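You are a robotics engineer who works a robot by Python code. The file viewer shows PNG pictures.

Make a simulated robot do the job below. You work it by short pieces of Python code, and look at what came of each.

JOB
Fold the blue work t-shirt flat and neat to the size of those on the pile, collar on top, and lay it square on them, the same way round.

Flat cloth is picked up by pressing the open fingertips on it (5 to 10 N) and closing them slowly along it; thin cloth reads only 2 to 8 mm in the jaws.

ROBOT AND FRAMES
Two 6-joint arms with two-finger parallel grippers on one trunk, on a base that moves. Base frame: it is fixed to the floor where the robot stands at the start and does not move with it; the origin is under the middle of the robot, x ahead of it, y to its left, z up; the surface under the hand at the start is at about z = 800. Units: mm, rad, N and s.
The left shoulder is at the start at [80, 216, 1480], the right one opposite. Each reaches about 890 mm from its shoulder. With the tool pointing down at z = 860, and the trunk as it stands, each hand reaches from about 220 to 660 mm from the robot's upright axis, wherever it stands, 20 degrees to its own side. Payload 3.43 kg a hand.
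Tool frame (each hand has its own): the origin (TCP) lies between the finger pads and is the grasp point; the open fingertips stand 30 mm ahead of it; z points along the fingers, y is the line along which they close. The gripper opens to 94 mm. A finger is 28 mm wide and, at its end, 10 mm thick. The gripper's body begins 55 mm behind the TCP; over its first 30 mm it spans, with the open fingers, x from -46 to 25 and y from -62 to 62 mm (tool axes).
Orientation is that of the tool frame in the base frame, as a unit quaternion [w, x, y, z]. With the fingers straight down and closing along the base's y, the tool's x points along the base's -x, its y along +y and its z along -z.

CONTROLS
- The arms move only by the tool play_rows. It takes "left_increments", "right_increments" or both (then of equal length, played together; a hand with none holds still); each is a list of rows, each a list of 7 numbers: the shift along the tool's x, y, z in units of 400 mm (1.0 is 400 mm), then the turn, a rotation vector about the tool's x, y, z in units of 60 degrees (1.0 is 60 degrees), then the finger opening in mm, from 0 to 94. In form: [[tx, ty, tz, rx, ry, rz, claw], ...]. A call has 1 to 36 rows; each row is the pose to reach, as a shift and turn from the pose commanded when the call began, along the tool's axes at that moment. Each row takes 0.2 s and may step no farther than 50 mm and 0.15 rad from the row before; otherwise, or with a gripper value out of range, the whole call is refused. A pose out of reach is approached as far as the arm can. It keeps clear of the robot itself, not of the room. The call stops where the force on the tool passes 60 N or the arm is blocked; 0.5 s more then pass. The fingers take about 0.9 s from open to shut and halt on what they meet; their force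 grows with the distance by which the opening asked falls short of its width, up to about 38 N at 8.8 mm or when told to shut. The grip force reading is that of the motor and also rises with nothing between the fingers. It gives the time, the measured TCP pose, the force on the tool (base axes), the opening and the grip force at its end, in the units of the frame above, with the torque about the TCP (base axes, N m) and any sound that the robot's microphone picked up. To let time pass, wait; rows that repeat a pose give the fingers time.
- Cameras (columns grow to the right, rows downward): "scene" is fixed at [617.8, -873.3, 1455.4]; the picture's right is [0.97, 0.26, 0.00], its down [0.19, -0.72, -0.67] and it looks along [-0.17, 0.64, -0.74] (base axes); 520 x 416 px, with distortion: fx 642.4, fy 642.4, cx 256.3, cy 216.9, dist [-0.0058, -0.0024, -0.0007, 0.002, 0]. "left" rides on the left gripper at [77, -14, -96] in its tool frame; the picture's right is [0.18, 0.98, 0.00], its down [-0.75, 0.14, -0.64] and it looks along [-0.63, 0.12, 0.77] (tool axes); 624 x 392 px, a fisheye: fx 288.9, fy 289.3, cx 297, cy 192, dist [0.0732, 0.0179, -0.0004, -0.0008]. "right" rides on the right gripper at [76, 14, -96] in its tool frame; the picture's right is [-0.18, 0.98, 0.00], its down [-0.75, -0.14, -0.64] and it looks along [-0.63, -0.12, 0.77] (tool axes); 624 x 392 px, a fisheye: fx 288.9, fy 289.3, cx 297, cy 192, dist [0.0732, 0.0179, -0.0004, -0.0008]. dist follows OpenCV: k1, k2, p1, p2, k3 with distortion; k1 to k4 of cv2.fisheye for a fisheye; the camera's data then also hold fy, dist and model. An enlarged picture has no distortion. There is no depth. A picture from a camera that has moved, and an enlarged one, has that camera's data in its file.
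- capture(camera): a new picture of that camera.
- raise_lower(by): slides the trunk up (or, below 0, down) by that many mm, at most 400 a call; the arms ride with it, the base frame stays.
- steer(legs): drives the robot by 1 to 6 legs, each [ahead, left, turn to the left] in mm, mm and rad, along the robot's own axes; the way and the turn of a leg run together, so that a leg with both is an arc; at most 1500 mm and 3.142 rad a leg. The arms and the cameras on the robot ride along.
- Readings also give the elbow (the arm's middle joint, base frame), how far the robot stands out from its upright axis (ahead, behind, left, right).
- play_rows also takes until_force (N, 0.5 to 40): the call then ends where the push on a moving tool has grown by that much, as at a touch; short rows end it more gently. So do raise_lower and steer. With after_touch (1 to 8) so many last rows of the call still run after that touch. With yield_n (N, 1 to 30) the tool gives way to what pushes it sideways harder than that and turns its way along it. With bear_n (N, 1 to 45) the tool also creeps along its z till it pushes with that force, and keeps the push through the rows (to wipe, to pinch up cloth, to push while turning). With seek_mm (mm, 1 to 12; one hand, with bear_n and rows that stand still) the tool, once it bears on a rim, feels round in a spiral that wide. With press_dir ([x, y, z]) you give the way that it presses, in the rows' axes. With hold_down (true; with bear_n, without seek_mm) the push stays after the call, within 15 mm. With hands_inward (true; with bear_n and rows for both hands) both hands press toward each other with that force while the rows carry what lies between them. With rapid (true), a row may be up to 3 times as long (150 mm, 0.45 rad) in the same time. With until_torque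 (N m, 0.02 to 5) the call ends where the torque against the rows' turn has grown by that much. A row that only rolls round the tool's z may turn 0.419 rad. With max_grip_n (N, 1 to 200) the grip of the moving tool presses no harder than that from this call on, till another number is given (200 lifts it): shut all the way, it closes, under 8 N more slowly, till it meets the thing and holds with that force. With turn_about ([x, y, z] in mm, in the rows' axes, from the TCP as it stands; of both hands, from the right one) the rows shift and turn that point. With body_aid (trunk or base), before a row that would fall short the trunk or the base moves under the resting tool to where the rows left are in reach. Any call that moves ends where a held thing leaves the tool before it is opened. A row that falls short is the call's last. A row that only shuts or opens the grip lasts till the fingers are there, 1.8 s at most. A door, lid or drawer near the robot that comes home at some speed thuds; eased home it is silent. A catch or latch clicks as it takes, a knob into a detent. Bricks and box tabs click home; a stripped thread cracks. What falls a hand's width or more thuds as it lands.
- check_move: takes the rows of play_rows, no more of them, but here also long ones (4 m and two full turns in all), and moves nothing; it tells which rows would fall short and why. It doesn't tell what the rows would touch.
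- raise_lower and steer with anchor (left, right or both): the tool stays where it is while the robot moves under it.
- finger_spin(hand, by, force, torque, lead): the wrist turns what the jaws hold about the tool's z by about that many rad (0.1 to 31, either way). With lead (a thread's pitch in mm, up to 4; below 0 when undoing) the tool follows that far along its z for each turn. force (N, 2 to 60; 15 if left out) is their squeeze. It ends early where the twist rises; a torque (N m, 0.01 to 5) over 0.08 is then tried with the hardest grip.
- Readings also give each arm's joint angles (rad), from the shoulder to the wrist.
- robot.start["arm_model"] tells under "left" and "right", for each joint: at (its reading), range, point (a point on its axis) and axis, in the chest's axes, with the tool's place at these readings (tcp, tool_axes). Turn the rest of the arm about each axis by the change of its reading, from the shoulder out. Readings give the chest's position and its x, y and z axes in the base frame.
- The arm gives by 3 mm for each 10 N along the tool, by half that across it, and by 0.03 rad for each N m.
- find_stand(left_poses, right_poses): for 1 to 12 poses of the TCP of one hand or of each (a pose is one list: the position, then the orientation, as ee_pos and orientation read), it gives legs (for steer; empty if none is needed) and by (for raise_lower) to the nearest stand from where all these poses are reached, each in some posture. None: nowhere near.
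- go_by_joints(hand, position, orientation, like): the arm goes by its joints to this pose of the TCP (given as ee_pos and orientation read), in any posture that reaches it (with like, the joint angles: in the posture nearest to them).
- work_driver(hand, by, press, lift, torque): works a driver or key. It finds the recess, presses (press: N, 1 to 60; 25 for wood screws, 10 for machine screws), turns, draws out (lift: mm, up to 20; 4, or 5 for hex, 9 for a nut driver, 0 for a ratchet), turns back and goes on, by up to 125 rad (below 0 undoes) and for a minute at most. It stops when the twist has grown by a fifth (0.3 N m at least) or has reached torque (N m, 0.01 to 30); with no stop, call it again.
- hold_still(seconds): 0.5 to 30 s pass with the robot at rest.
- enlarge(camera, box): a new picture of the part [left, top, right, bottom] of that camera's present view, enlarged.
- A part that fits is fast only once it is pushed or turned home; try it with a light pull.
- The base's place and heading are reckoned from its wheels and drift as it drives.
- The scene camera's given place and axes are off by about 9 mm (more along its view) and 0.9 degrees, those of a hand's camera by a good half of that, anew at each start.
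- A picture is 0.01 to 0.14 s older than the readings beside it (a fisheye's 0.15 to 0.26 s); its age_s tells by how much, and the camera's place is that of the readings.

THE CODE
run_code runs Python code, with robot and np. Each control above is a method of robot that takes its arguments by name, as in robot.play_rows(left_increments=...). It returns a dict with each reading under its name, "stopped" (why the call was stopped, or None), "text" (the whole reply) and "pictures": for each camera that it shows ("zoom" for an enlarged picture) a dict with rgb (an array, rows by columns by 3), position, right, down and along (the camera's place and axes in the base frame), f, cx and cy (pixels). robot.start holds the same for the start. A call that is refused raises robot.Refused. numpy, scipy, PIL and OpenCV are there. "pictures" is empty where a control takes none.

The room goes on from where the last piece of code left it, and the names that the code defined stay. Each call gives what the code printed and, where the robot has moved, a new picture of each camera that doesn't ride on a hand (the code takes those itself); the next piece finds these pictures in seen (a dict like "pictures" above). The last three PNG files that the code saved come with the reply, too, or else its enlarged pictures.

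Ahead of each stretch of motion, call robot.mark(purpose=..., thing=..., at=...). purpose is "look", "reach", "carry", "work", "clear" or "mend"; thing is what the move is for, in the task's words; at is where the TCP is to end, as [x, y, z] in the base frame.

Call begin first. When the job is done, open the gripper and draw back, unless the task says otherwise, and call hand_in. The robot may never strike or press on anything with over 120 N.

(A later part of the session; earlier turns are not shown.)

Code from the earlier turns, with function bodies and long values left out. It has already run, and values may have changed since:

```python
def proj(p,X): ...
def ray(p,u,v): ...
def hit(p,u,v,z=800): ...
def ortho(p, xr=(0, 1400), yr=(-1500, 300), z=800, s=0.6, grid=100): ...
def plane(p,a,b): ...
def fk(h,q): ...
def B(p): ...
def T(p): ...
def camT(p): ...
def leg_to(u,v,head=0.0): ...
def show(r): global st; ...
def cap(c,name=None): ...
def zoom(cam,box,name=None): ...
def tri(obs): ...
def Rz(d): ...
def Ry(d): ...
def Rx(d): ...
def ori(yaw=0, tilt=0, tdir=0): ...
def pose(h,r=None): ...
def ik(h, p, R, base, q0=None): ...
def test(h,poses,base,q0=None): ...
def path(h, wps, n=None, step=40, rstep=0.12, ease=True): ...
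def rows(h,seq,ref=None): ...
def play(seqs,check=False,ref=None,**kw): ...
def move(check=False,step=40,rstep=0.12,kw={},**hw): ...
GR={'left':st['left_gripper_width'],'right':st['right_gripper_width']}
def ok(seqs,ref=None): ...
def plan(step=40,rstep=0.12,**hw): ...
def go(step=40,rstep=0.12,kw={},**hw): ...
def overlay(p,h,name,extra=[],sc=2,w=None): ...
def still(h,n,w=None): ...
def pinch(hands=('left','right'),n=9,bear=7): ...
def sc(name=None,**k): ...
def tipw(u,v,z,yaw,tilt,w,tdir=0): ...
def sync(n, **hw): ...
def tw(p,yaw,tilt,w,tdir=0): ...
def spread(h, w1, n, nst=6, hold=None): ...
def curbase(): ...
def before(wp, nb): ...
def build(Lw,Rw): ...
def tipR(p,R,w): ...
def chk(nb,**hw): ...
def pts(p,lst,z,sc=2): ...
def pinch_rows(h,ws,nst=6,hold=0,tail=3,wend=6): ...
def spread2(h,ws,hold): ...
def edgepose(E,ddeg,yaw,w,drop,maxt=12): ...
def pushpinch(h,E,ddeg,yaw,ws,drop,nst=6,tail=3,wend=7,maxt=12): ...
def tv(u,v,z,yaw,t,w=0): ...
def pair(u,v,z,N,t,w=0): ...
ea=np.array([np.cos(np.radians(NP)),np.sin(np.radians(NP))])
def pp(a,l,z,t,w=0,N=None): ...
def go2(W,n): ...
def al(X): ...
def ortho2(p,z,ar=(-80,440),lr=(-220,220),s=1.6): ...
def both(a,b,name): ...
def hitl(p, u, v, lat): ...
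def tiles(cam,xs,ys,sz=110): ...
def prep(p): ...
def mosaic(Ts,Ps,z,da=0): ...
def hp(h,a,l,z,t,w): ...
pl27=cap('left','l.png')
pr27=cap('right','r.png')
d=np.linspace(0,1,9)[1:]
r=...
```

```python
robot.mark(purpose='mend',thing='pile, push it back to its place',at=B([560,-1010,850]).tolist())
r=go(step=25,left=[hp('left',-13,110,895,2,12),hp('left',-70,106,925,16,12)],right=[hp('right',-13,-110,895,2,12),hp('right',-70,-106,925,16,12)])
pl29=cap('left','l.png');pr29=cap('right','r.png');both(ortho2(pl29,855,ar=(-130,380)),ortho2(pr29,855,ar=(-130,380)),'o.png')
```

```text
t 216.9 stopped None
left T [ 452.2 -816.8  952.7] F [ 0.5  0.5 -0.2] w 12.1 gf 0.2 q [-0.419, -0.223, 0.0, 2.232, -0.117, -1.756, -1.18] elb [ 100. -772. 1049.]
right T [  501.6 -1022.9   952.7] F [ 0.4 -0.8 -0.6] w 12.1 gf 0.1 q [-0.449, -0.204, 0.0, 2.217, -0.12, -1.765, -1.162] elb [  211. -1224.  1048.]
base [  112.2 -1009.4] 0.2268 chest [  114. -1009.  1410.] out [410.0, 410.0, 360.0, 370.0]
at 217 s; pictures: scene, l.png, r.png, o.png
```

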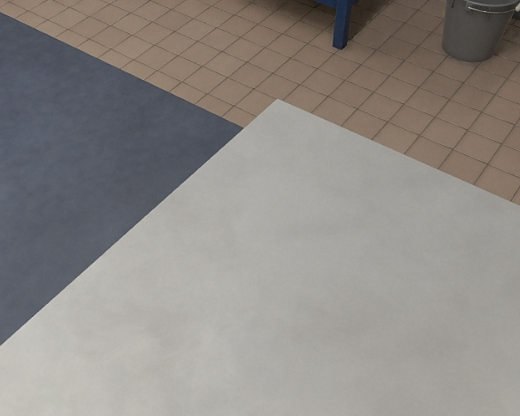

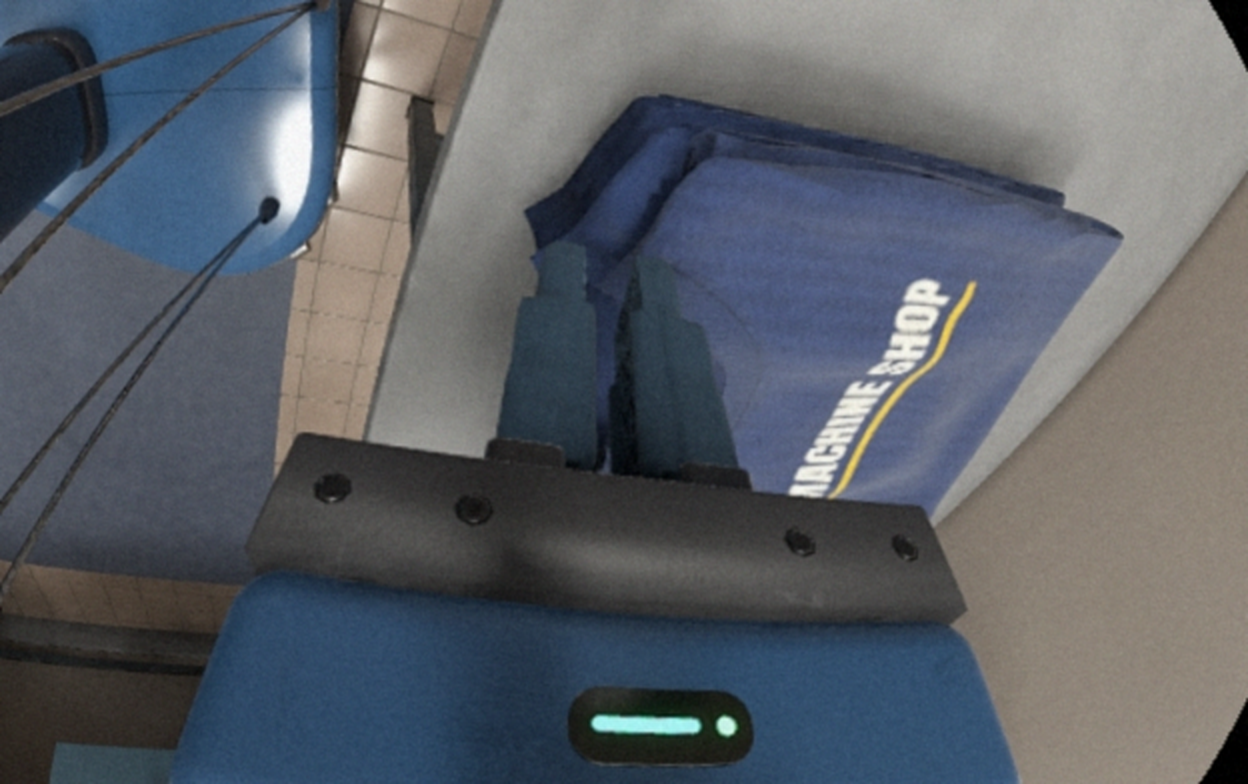

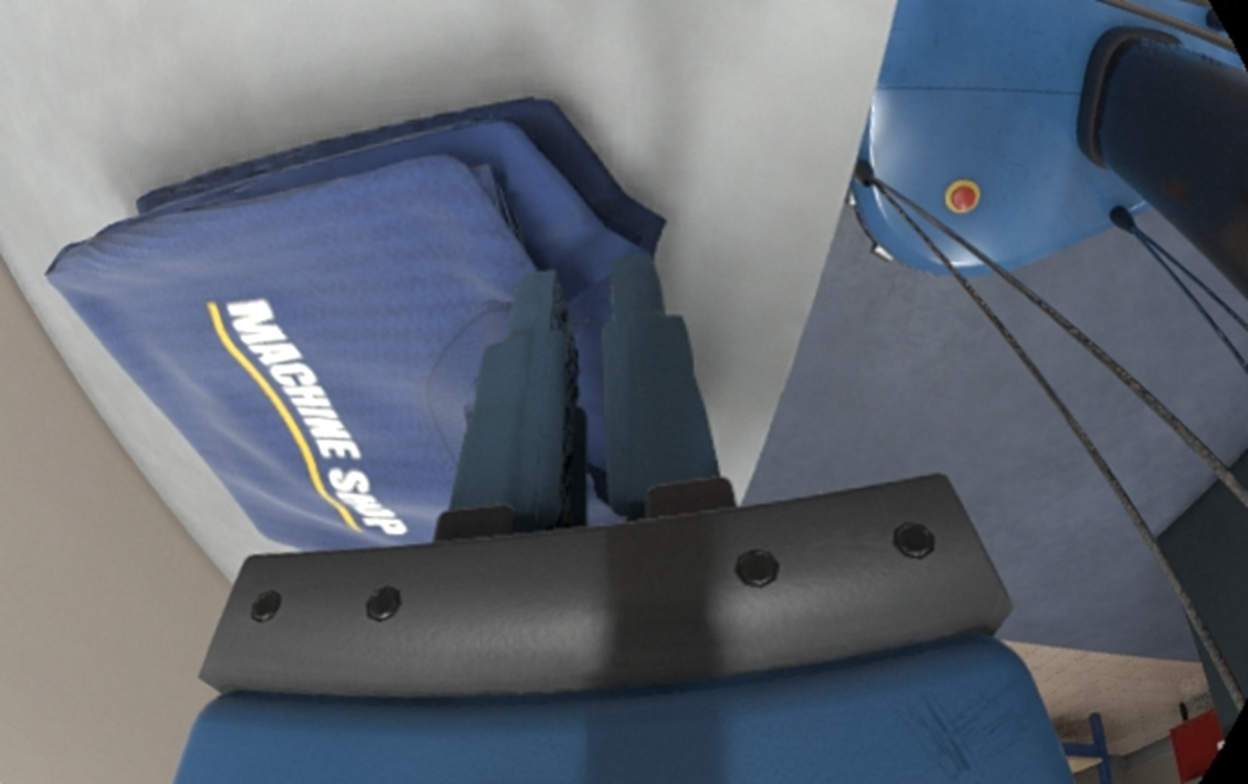

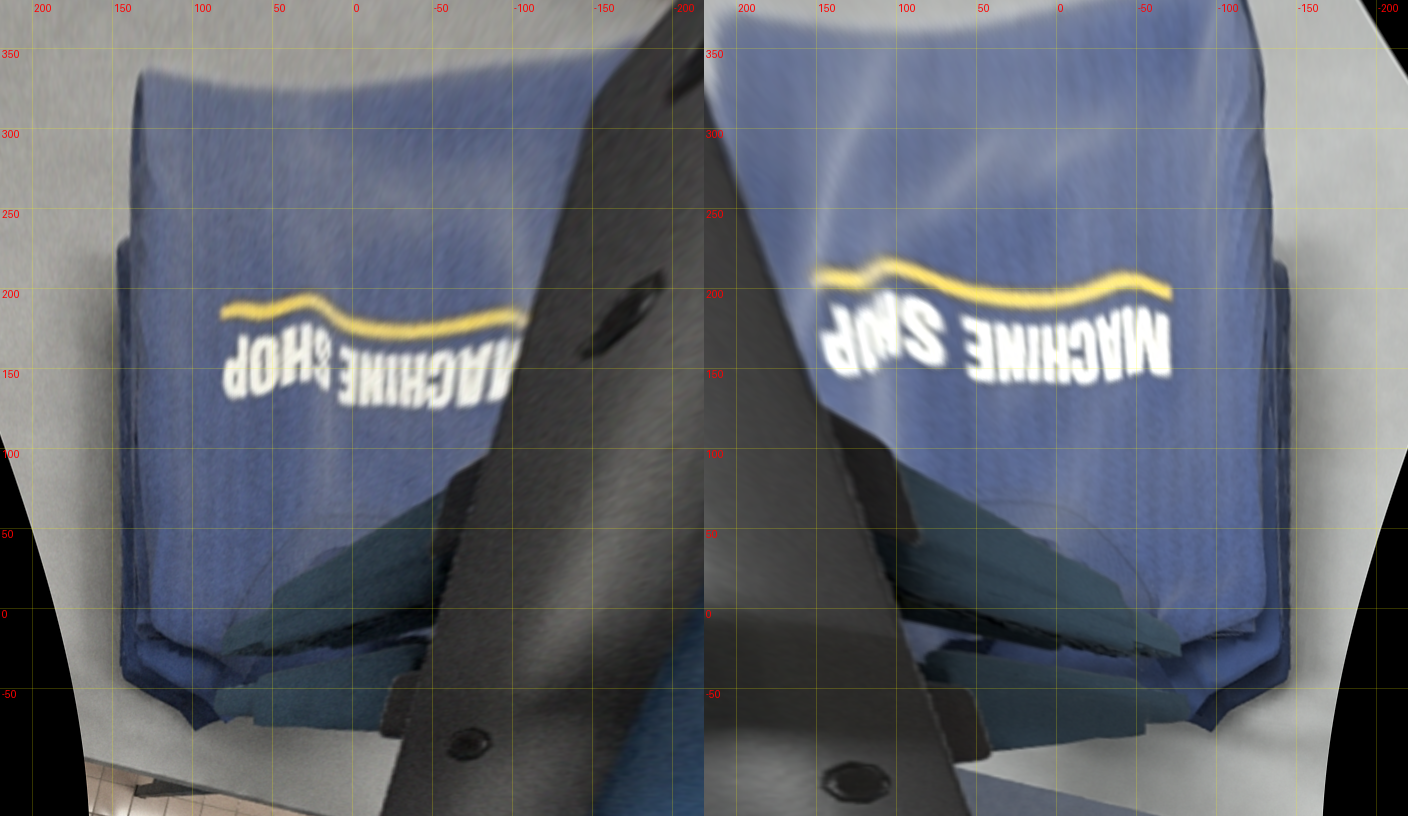

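```python
print('shoulder L',al(hit(pl29,706/2,160/2,874)),'R',al(hit(pr29,455/2,157/2,873)))
print('bottom tips',al(hit(pl29,525/2,211/2,803)),al(hit(pr29,666/2,221/2,803)))
print('orig bottom tips',al([535.4,-830.3,803]),al([565.5,-971,803]))
print('yellow L',al(hit(pl29,972/2,284/2,884)),'R',al(hit(pr29,212/2,303/2,881)))
W=dict(left=[hp('left',-102,104,885,20,12),hp('left',-102,104,824,20,12)],right=[hp('right',-102,-104,885,20,12),hp('right',-102,-104,824,20,12)])
s=plan(step=22,**W)
s2={h:s[h]+[hp(h,a,l,824,20,12) for a in (-60,-16,15)] for h,l in (('left',104),('right',-104))}
if ok(s2):
    r=play(s)
    seq={h:[hp(h,a,l,824,20,12) for a in np.linspace(-102,-30,13)[1:]] for h,l in (('left',104),('right',-104))}
    r=play(seq,until_force=14)
    pl30=cap('left','l.png');pr30=cap('right','r.png')
    print('tips',[al(pose(h)[0]+30*pose(h)[1][:,2]) for h in ('left','right')])
```

```text
shoulder L [-21.8 129.6 874. ] R [ -13.  -133.8  873. ]
bottom tips [-63.7  74.6 803. ] [-65.7 -71.9 803. ]
orig bottom tips [ -2.8  73.3 803. ] [ -5.9 -70.5 803. ]
yellow L [138.5  96.1 884. ] R [151.8 -86.7 881. ]
t 219.4 stopped None
left T [ 422.6 -825.6  853. ] F [ 0.1  0.9 -0.6] w 12.1 gf 0.1 q [-0.511, -0.379, 0.0, 2.019, -0.178, -1.34, -1.037] elb [  48. -753. 1060.]
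right T [  470.4 -1027.2   852. ] F [ 1.5 -0.2  0.4] w 12.1 gf 0.1 q [-0.541, -0.361, 0.0, 2.005, -0.173, -1.346, -1.023] elb [  173. -1266.  1059.]
base [  112.2 -1009.4] 0.2268 chest [  114. -1009.  1410.] out [370.0, 410.0, 360.0, 370.0]
t 222.8 stopped None
left T [ 492.  -809.   851.8] F [ 0.6  1.2 -1.5] w 11.8 gf 0.0 q [-0.384, -0.201, 0.0, 1.876, -0.133, -1.354, -1.18] elb [ 109. -775. 1048.]
right T [  539.5 -1011.8   852.9] F [ 1.2 -0.2  1.1] w 12.1 gf 0.1 q [-0.417, -0.187, 0.0, 1.868, -0.143, -1.363, -1.152] elb [  216. -1219.  1048.]
base [  112.2 -1009.4] 0.2268 chest [  114. -1009.  1410.] out [440.0, 410.0, 360.0, 370.0]
tips [array([-30. , 104. , 823.6]), array([ -30.3, -104.3,  824.7])]
at 223 s; pictures: scene, l.png, r.png
```

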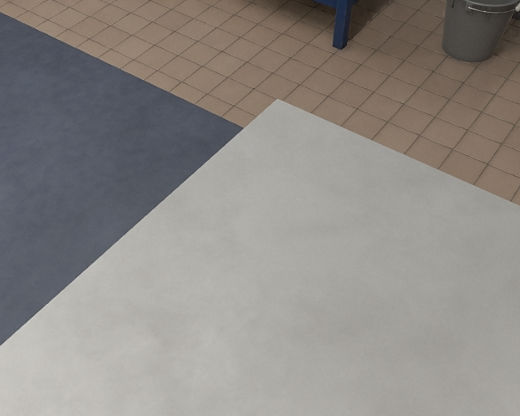

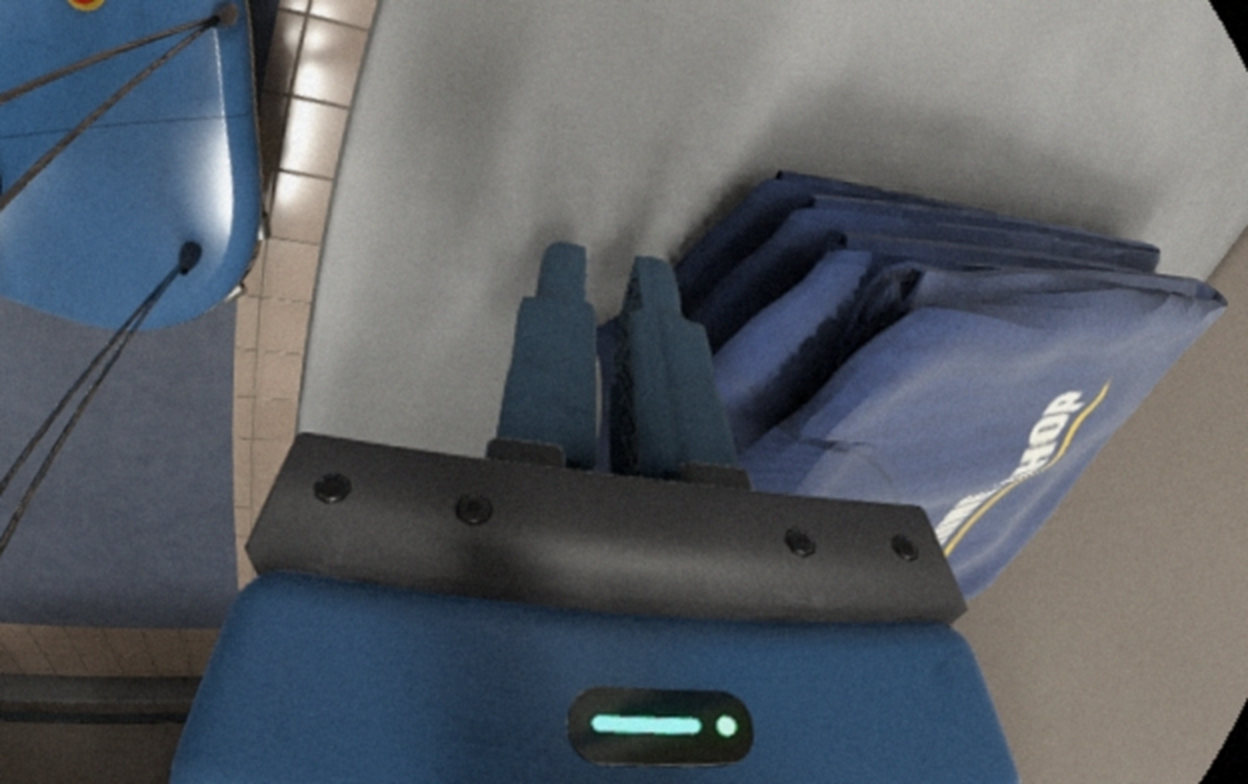

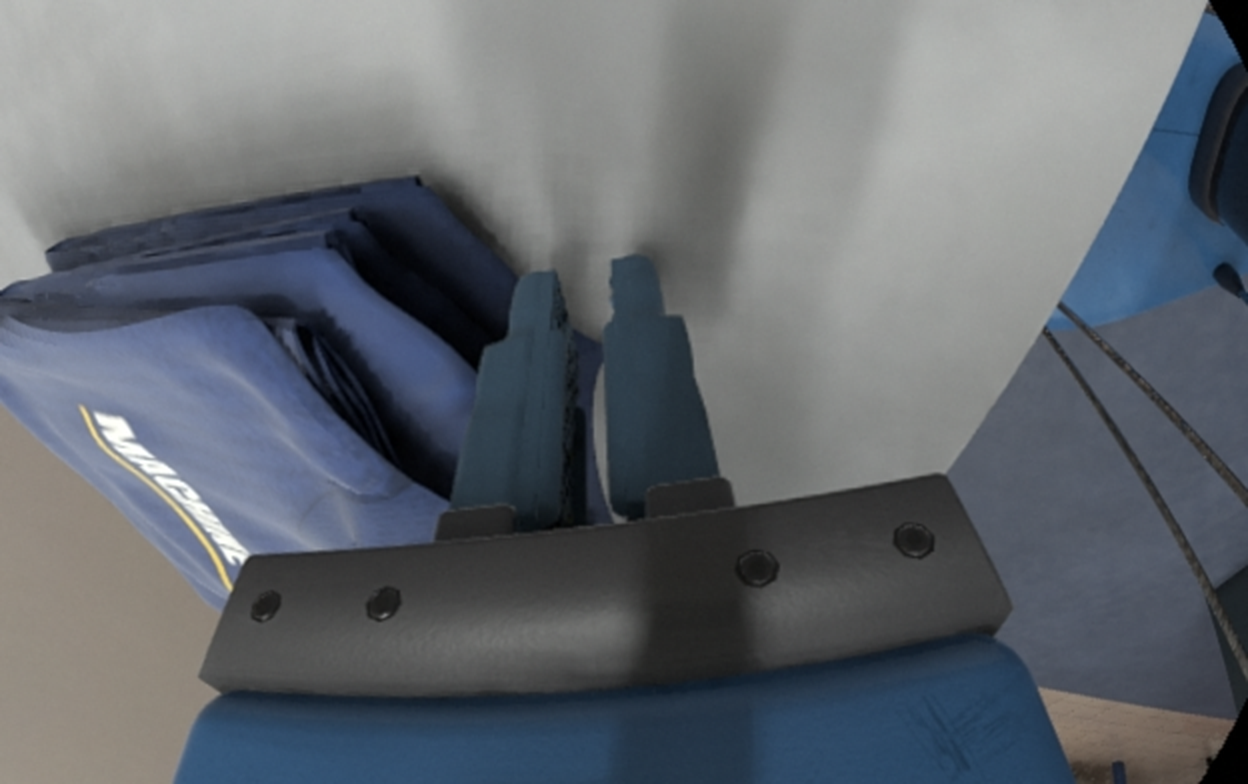

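```python
print('bottom shirt far corners now',al(hit(pl30,1158/2,252/2,812)),al(hit(pr30,47/2,254/2,812)))
print('before the push',al(hit(pl29,1063/2,196/2,812)),al(hit(pr29,137/2,204/2,812)))
print('bottom near hem corners now',al(hit(pl30,778/2,172/2,802)),al(hit(pr30,418/2,177/2,802)))
print('before',al(hit(pl29,661/2,95/2,802)),al(hit(pr29,534/2,97/2,802)))
print('tips now approx',al(hit(pl30,590/2,332/2,803)),al(hit(pr30,604/2,343/2,803)))
```

```text
bottom shirt far corners now [378.2 132.6 812. ] [ 344.3 -131.8  812. ]
before the push [306.5 137.  812. ] [ 290.7 -131.2  812. ]
bottom near hem corners now [ 34.8 134.5 802. ] [  30.8 -134.   802. ]
before [-11.1 134.4 802. ] [ -15.7 -135.1  802. ]
tips now approx [-17.   77.2 803. ] [-19.5 -74.3 803. ]
at 223 s; pictures: none, as the robot has not moved
```

```python
seq={h:[hp(h,a,l,824,20,12) for a in (-25,-20,-16.5,-15)] for h,l in (('left',104),('right',-104))}
r=play(seq,until_force=14)
robot.mark(purpose='clear',thing='pile with the folded blue work t-shirt',at=B([540,-1020,1010]).tolist())
r=go(step=30,left=[hp('left',-45,106,832,20,20),hp('left',-50,112,900,22,50),hp('left',20,120,985,24,94)],right=[hp('right',-45,-106,832,20,20),hp('right',-50,-112,900,22,50),hp('right',20,-120,985,24,94)])
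pl31=cap('left','l.png');pr31=cap('right','r.png');both(ortho2(pl31,870),ortho2(pr31,870),'o.png')
```

```text
t 224.4 stopped None
left T [ 506.1 -805.7  852.6] F [-1.5  1.4  0.1] w 11.8 gf 0.1 q [-0.363, -0.166, 0.0, 1.847, -0.124, -1.353, -1.192] elb [ 120. -777. 1047.]
right T [  554.3 -1008.    852.1] F [-1.  -0.5 -1.5] w 12.1 gf 0.1 q [-0.398, -0.152, 0.0, 1.831, -0.138, -1.353, -1.171] elb [  226. -1211.  1047.]
base [  112.2 -1009.4] 0.2268 chest [  114. -1009.  1410.] out [460.0, 410.0, 360.0, 370.0]
t 227.1 stopped None
left T [ 535.6 -783.1 1012.8] F [ 2.7  1.9 -1.9] w 93.9 gf 0.0 q [-0.297, -0.014, 0.0, 2.197, -0.124, -1.785, -1.325] elb [ 176. -783. 1048.]
right T [  590.7 -1015.9  1012.6] F [-0.  -0.4 -0.1] w 93.9 gf 0.1 q [-0.323, -0.005, 0.0, 2.187, -0.127, -1.78, -1.307] elb [  271. -1182.  1048.]
base [  112.2 -1009.4] 0.2268 chest [  113. -1009.  1411.] out [530.0, 410.0, 360.0, 370.0]
at 227 s; pictures: scene, l.png, r.png, o.png
```

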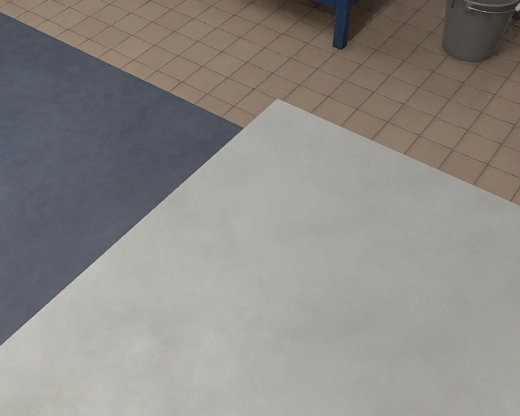

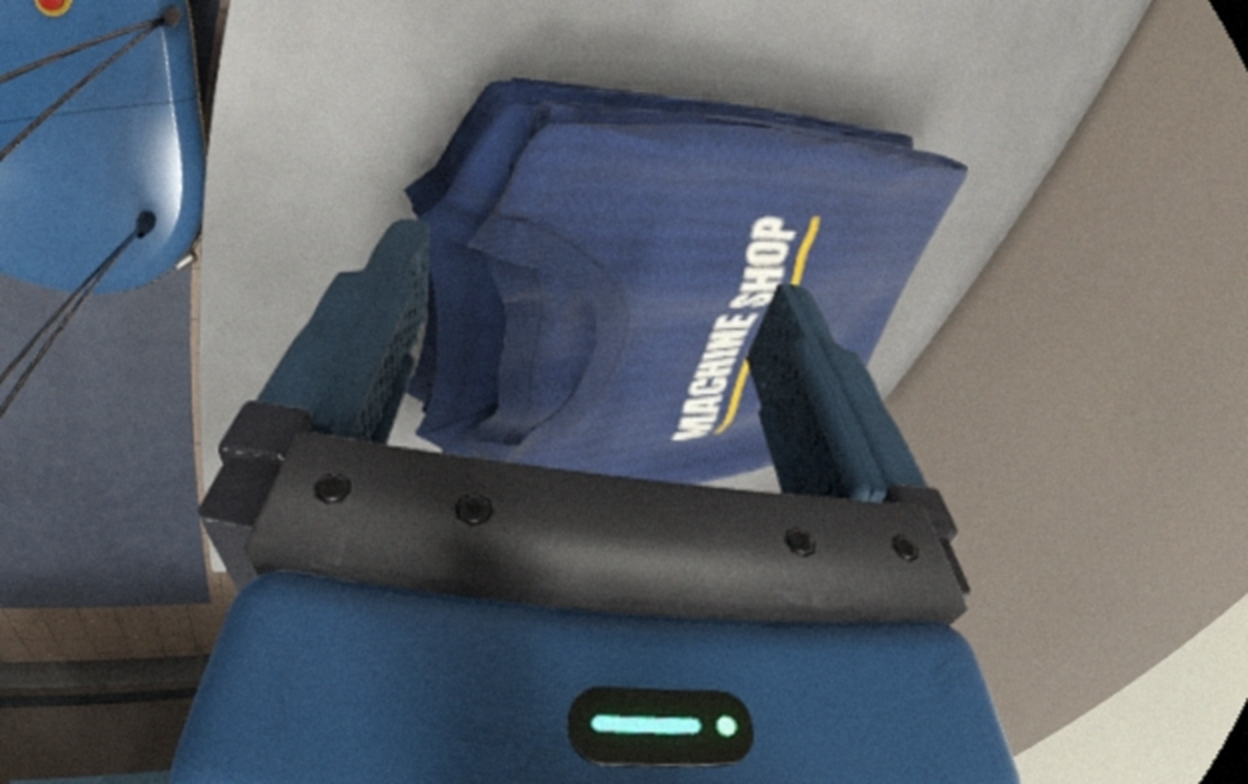

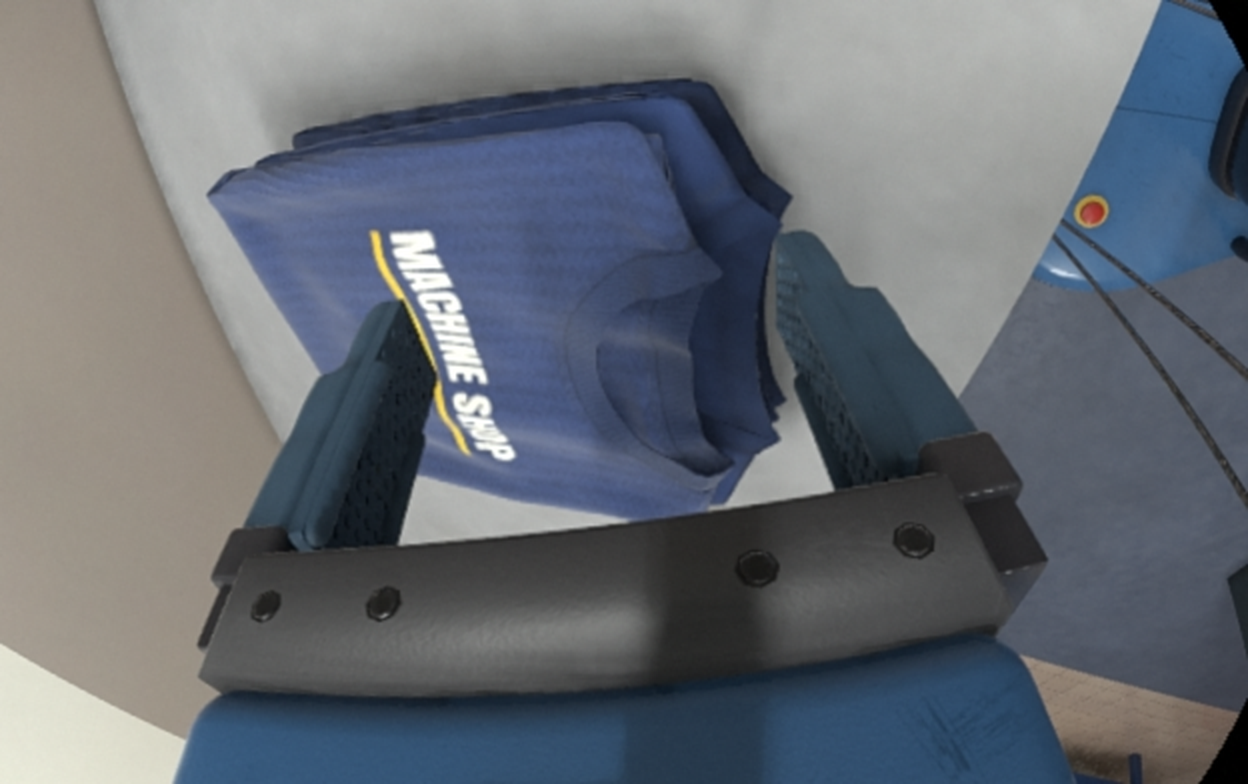

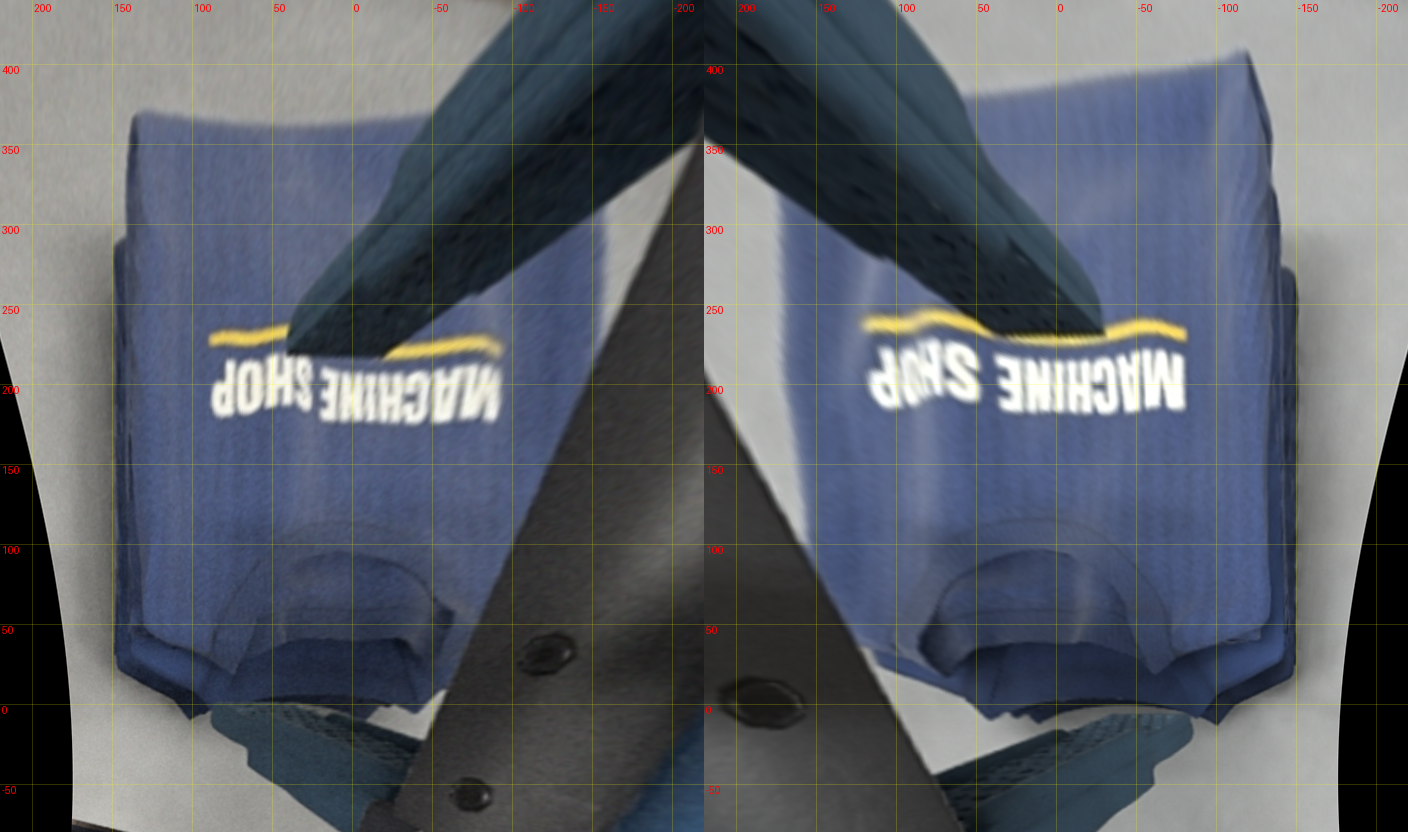

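```python
print('pile bottom tips',al(hit(pl31,405/2,189/2,803)),al(hit(pr31,792/2,197/2,803)),'(were -2.8,73.3 / -5.9,-70.5)')
print('my L tip',al(tri([(pl31,468/2,244/2),(pr31,735/2,467/2)])[0]),'R tip',al(tri([(pl31,474/2,435/2),(pr31,722/2,273/2)])[0]))
print('yellow',al(tri([(pl31,816/2,217/2),(pr31,469/2,455/2)])[0]),al(tri([(pl31,719/2,432/2),(pr31,375/2,231/2)])[0]))
print('shoulders',al(hit(pl31,540/2,127/2,874)),al(hit(pr31,634/2,124/2,873)))
# far corners: two views of the same camera, the earlier one shifted with the pile
def shifted(p,d): q=dict(p);q['position']=p['position']+np.r_[d*ea,0];return q
print('far L',al(tri([(pl31,967/2,168/2),(shifted(pl30,15),1227/2,300/2),(shifted(pl29,61),1123/2,237/2)])[0]))
print('far R',al(tri([(pr31,207/2,195/2),(shifted(pr29,61),46/2,273/2)])[0]))
for z in (875,885): print(z,al(hit(pl31,967/2,168/2,z)),al(hit(pr31,207/2,195/2,z)))
zoom('left',[190,25,400,245],'z1.png');zoom('right',[90,30,300,220],'z2.png');
```

```text
pile bottom tips [  0.9  74.1 803. ] [ -4.2 -71.  803. ] (were -2.8,73.3 / -5.9,-70.5)
my L tip [ 18.1  74.2 869. ] R tip [ 26.  -55.8 862.6]
yellow [211.1  96.  886.9] [217.1 -85.3 877.7]
shoulders [ 44.6 129.9 874. ] [  49.9 -132.5  873. ]
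far L [362.4 136.5 871.4]
far R [ 374.9 -124.3  885.5]
875 [359.3 137.5 875. ] [ 395.9 -120.6  875. ]
885 [341.2 140.2 885. ] [ 375.9 -124.1  885. ]
at 227 s; pictures: z1.png, z2.png
```

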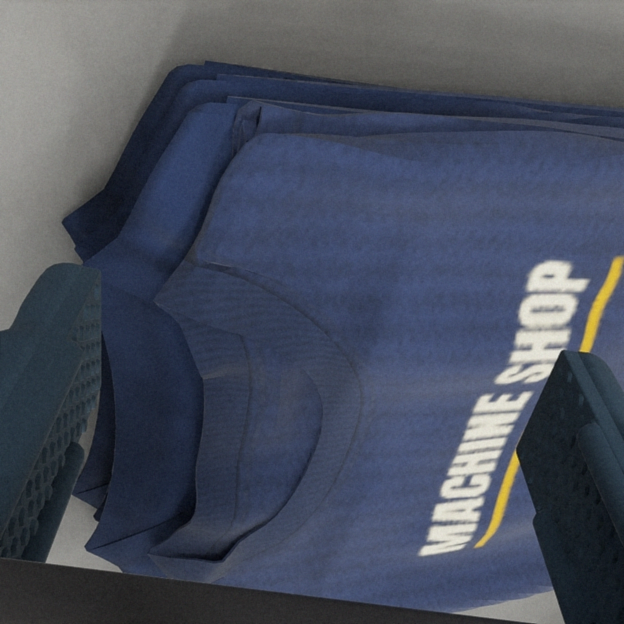

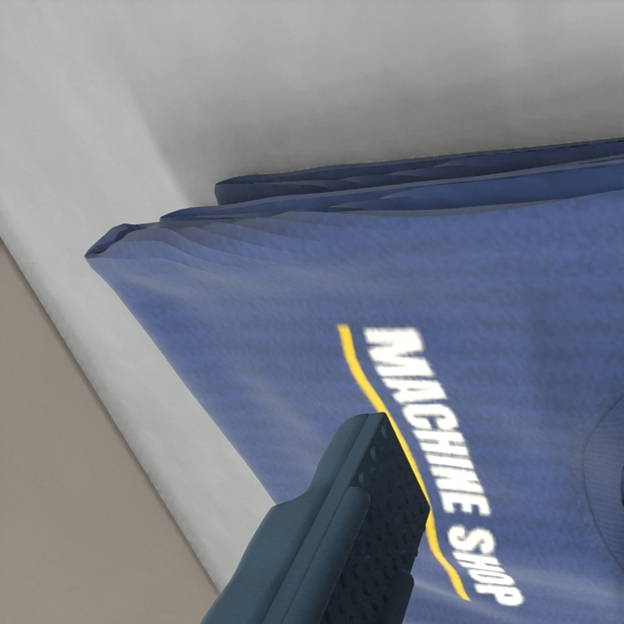

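```python
from PIL import Image
for c in ["scene","left","right"]:
    r = robot.capture(camera=c)
    Image.fromarray(np.asarray(r["pictures"][c]["rgb"]).astype(np.uint8)).resize((int(r["pictures"][c]["rgb"].shape[1]*1.6), int(r["pictures"][c]["rgb"].shape[0]*1.6))).save(f"final_{c}.png")
print(r["text"][:1500])
```

```text
taken
at 227 s; pictures: final_scene.png, final_left.png, final_right.png
```

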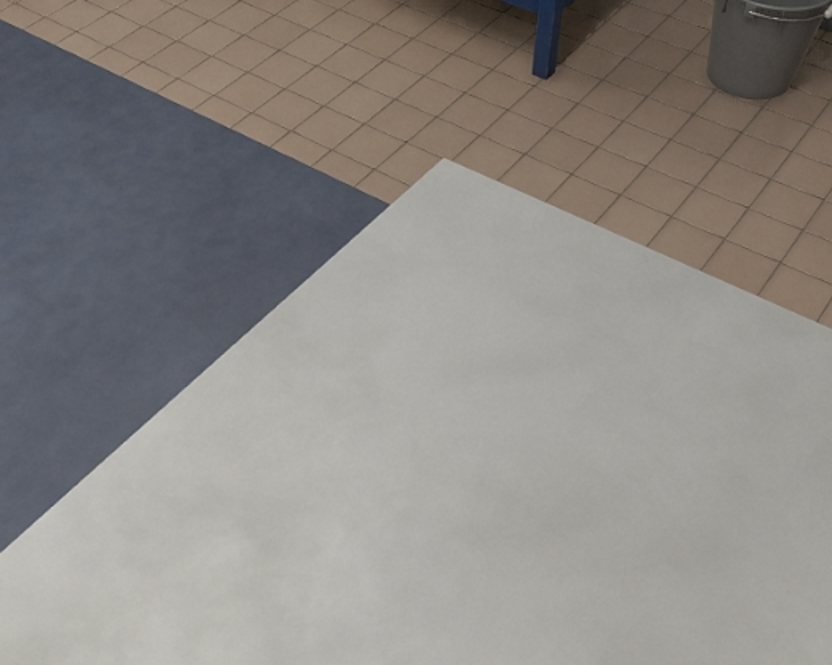

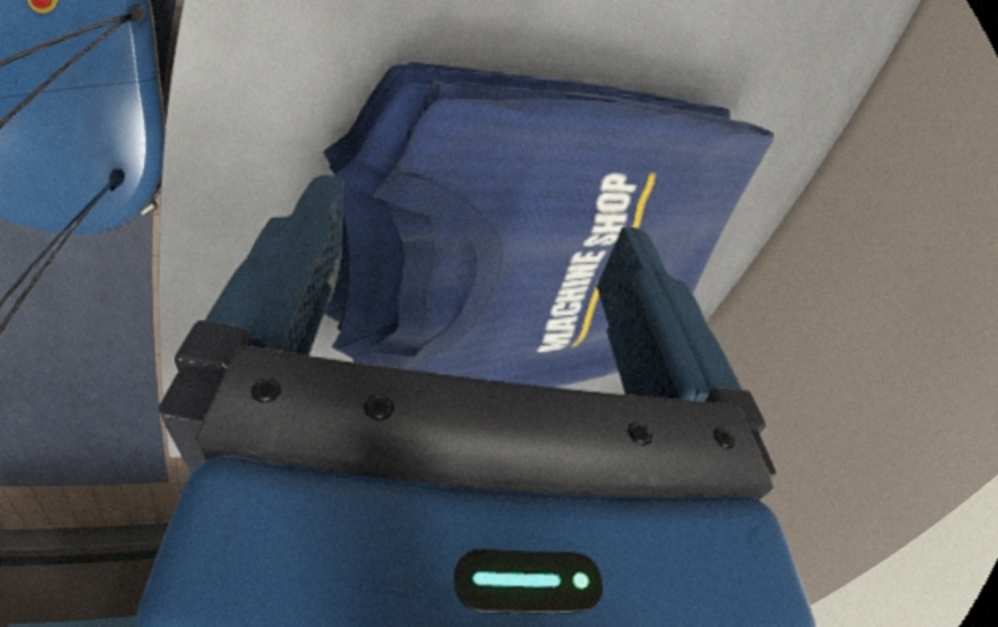

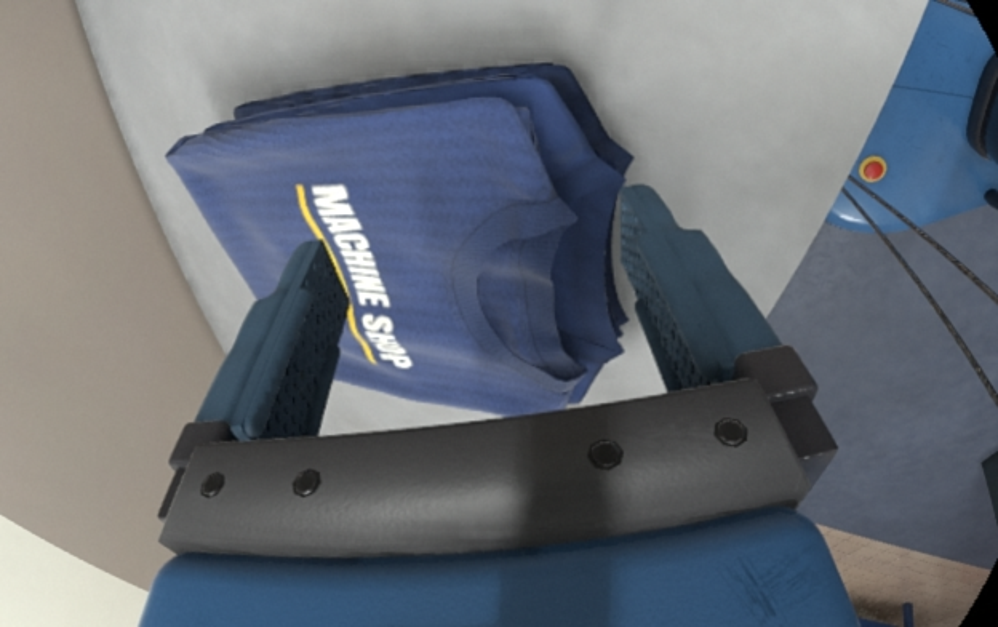

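Request:
hand_in()

```text
Handed in.
```

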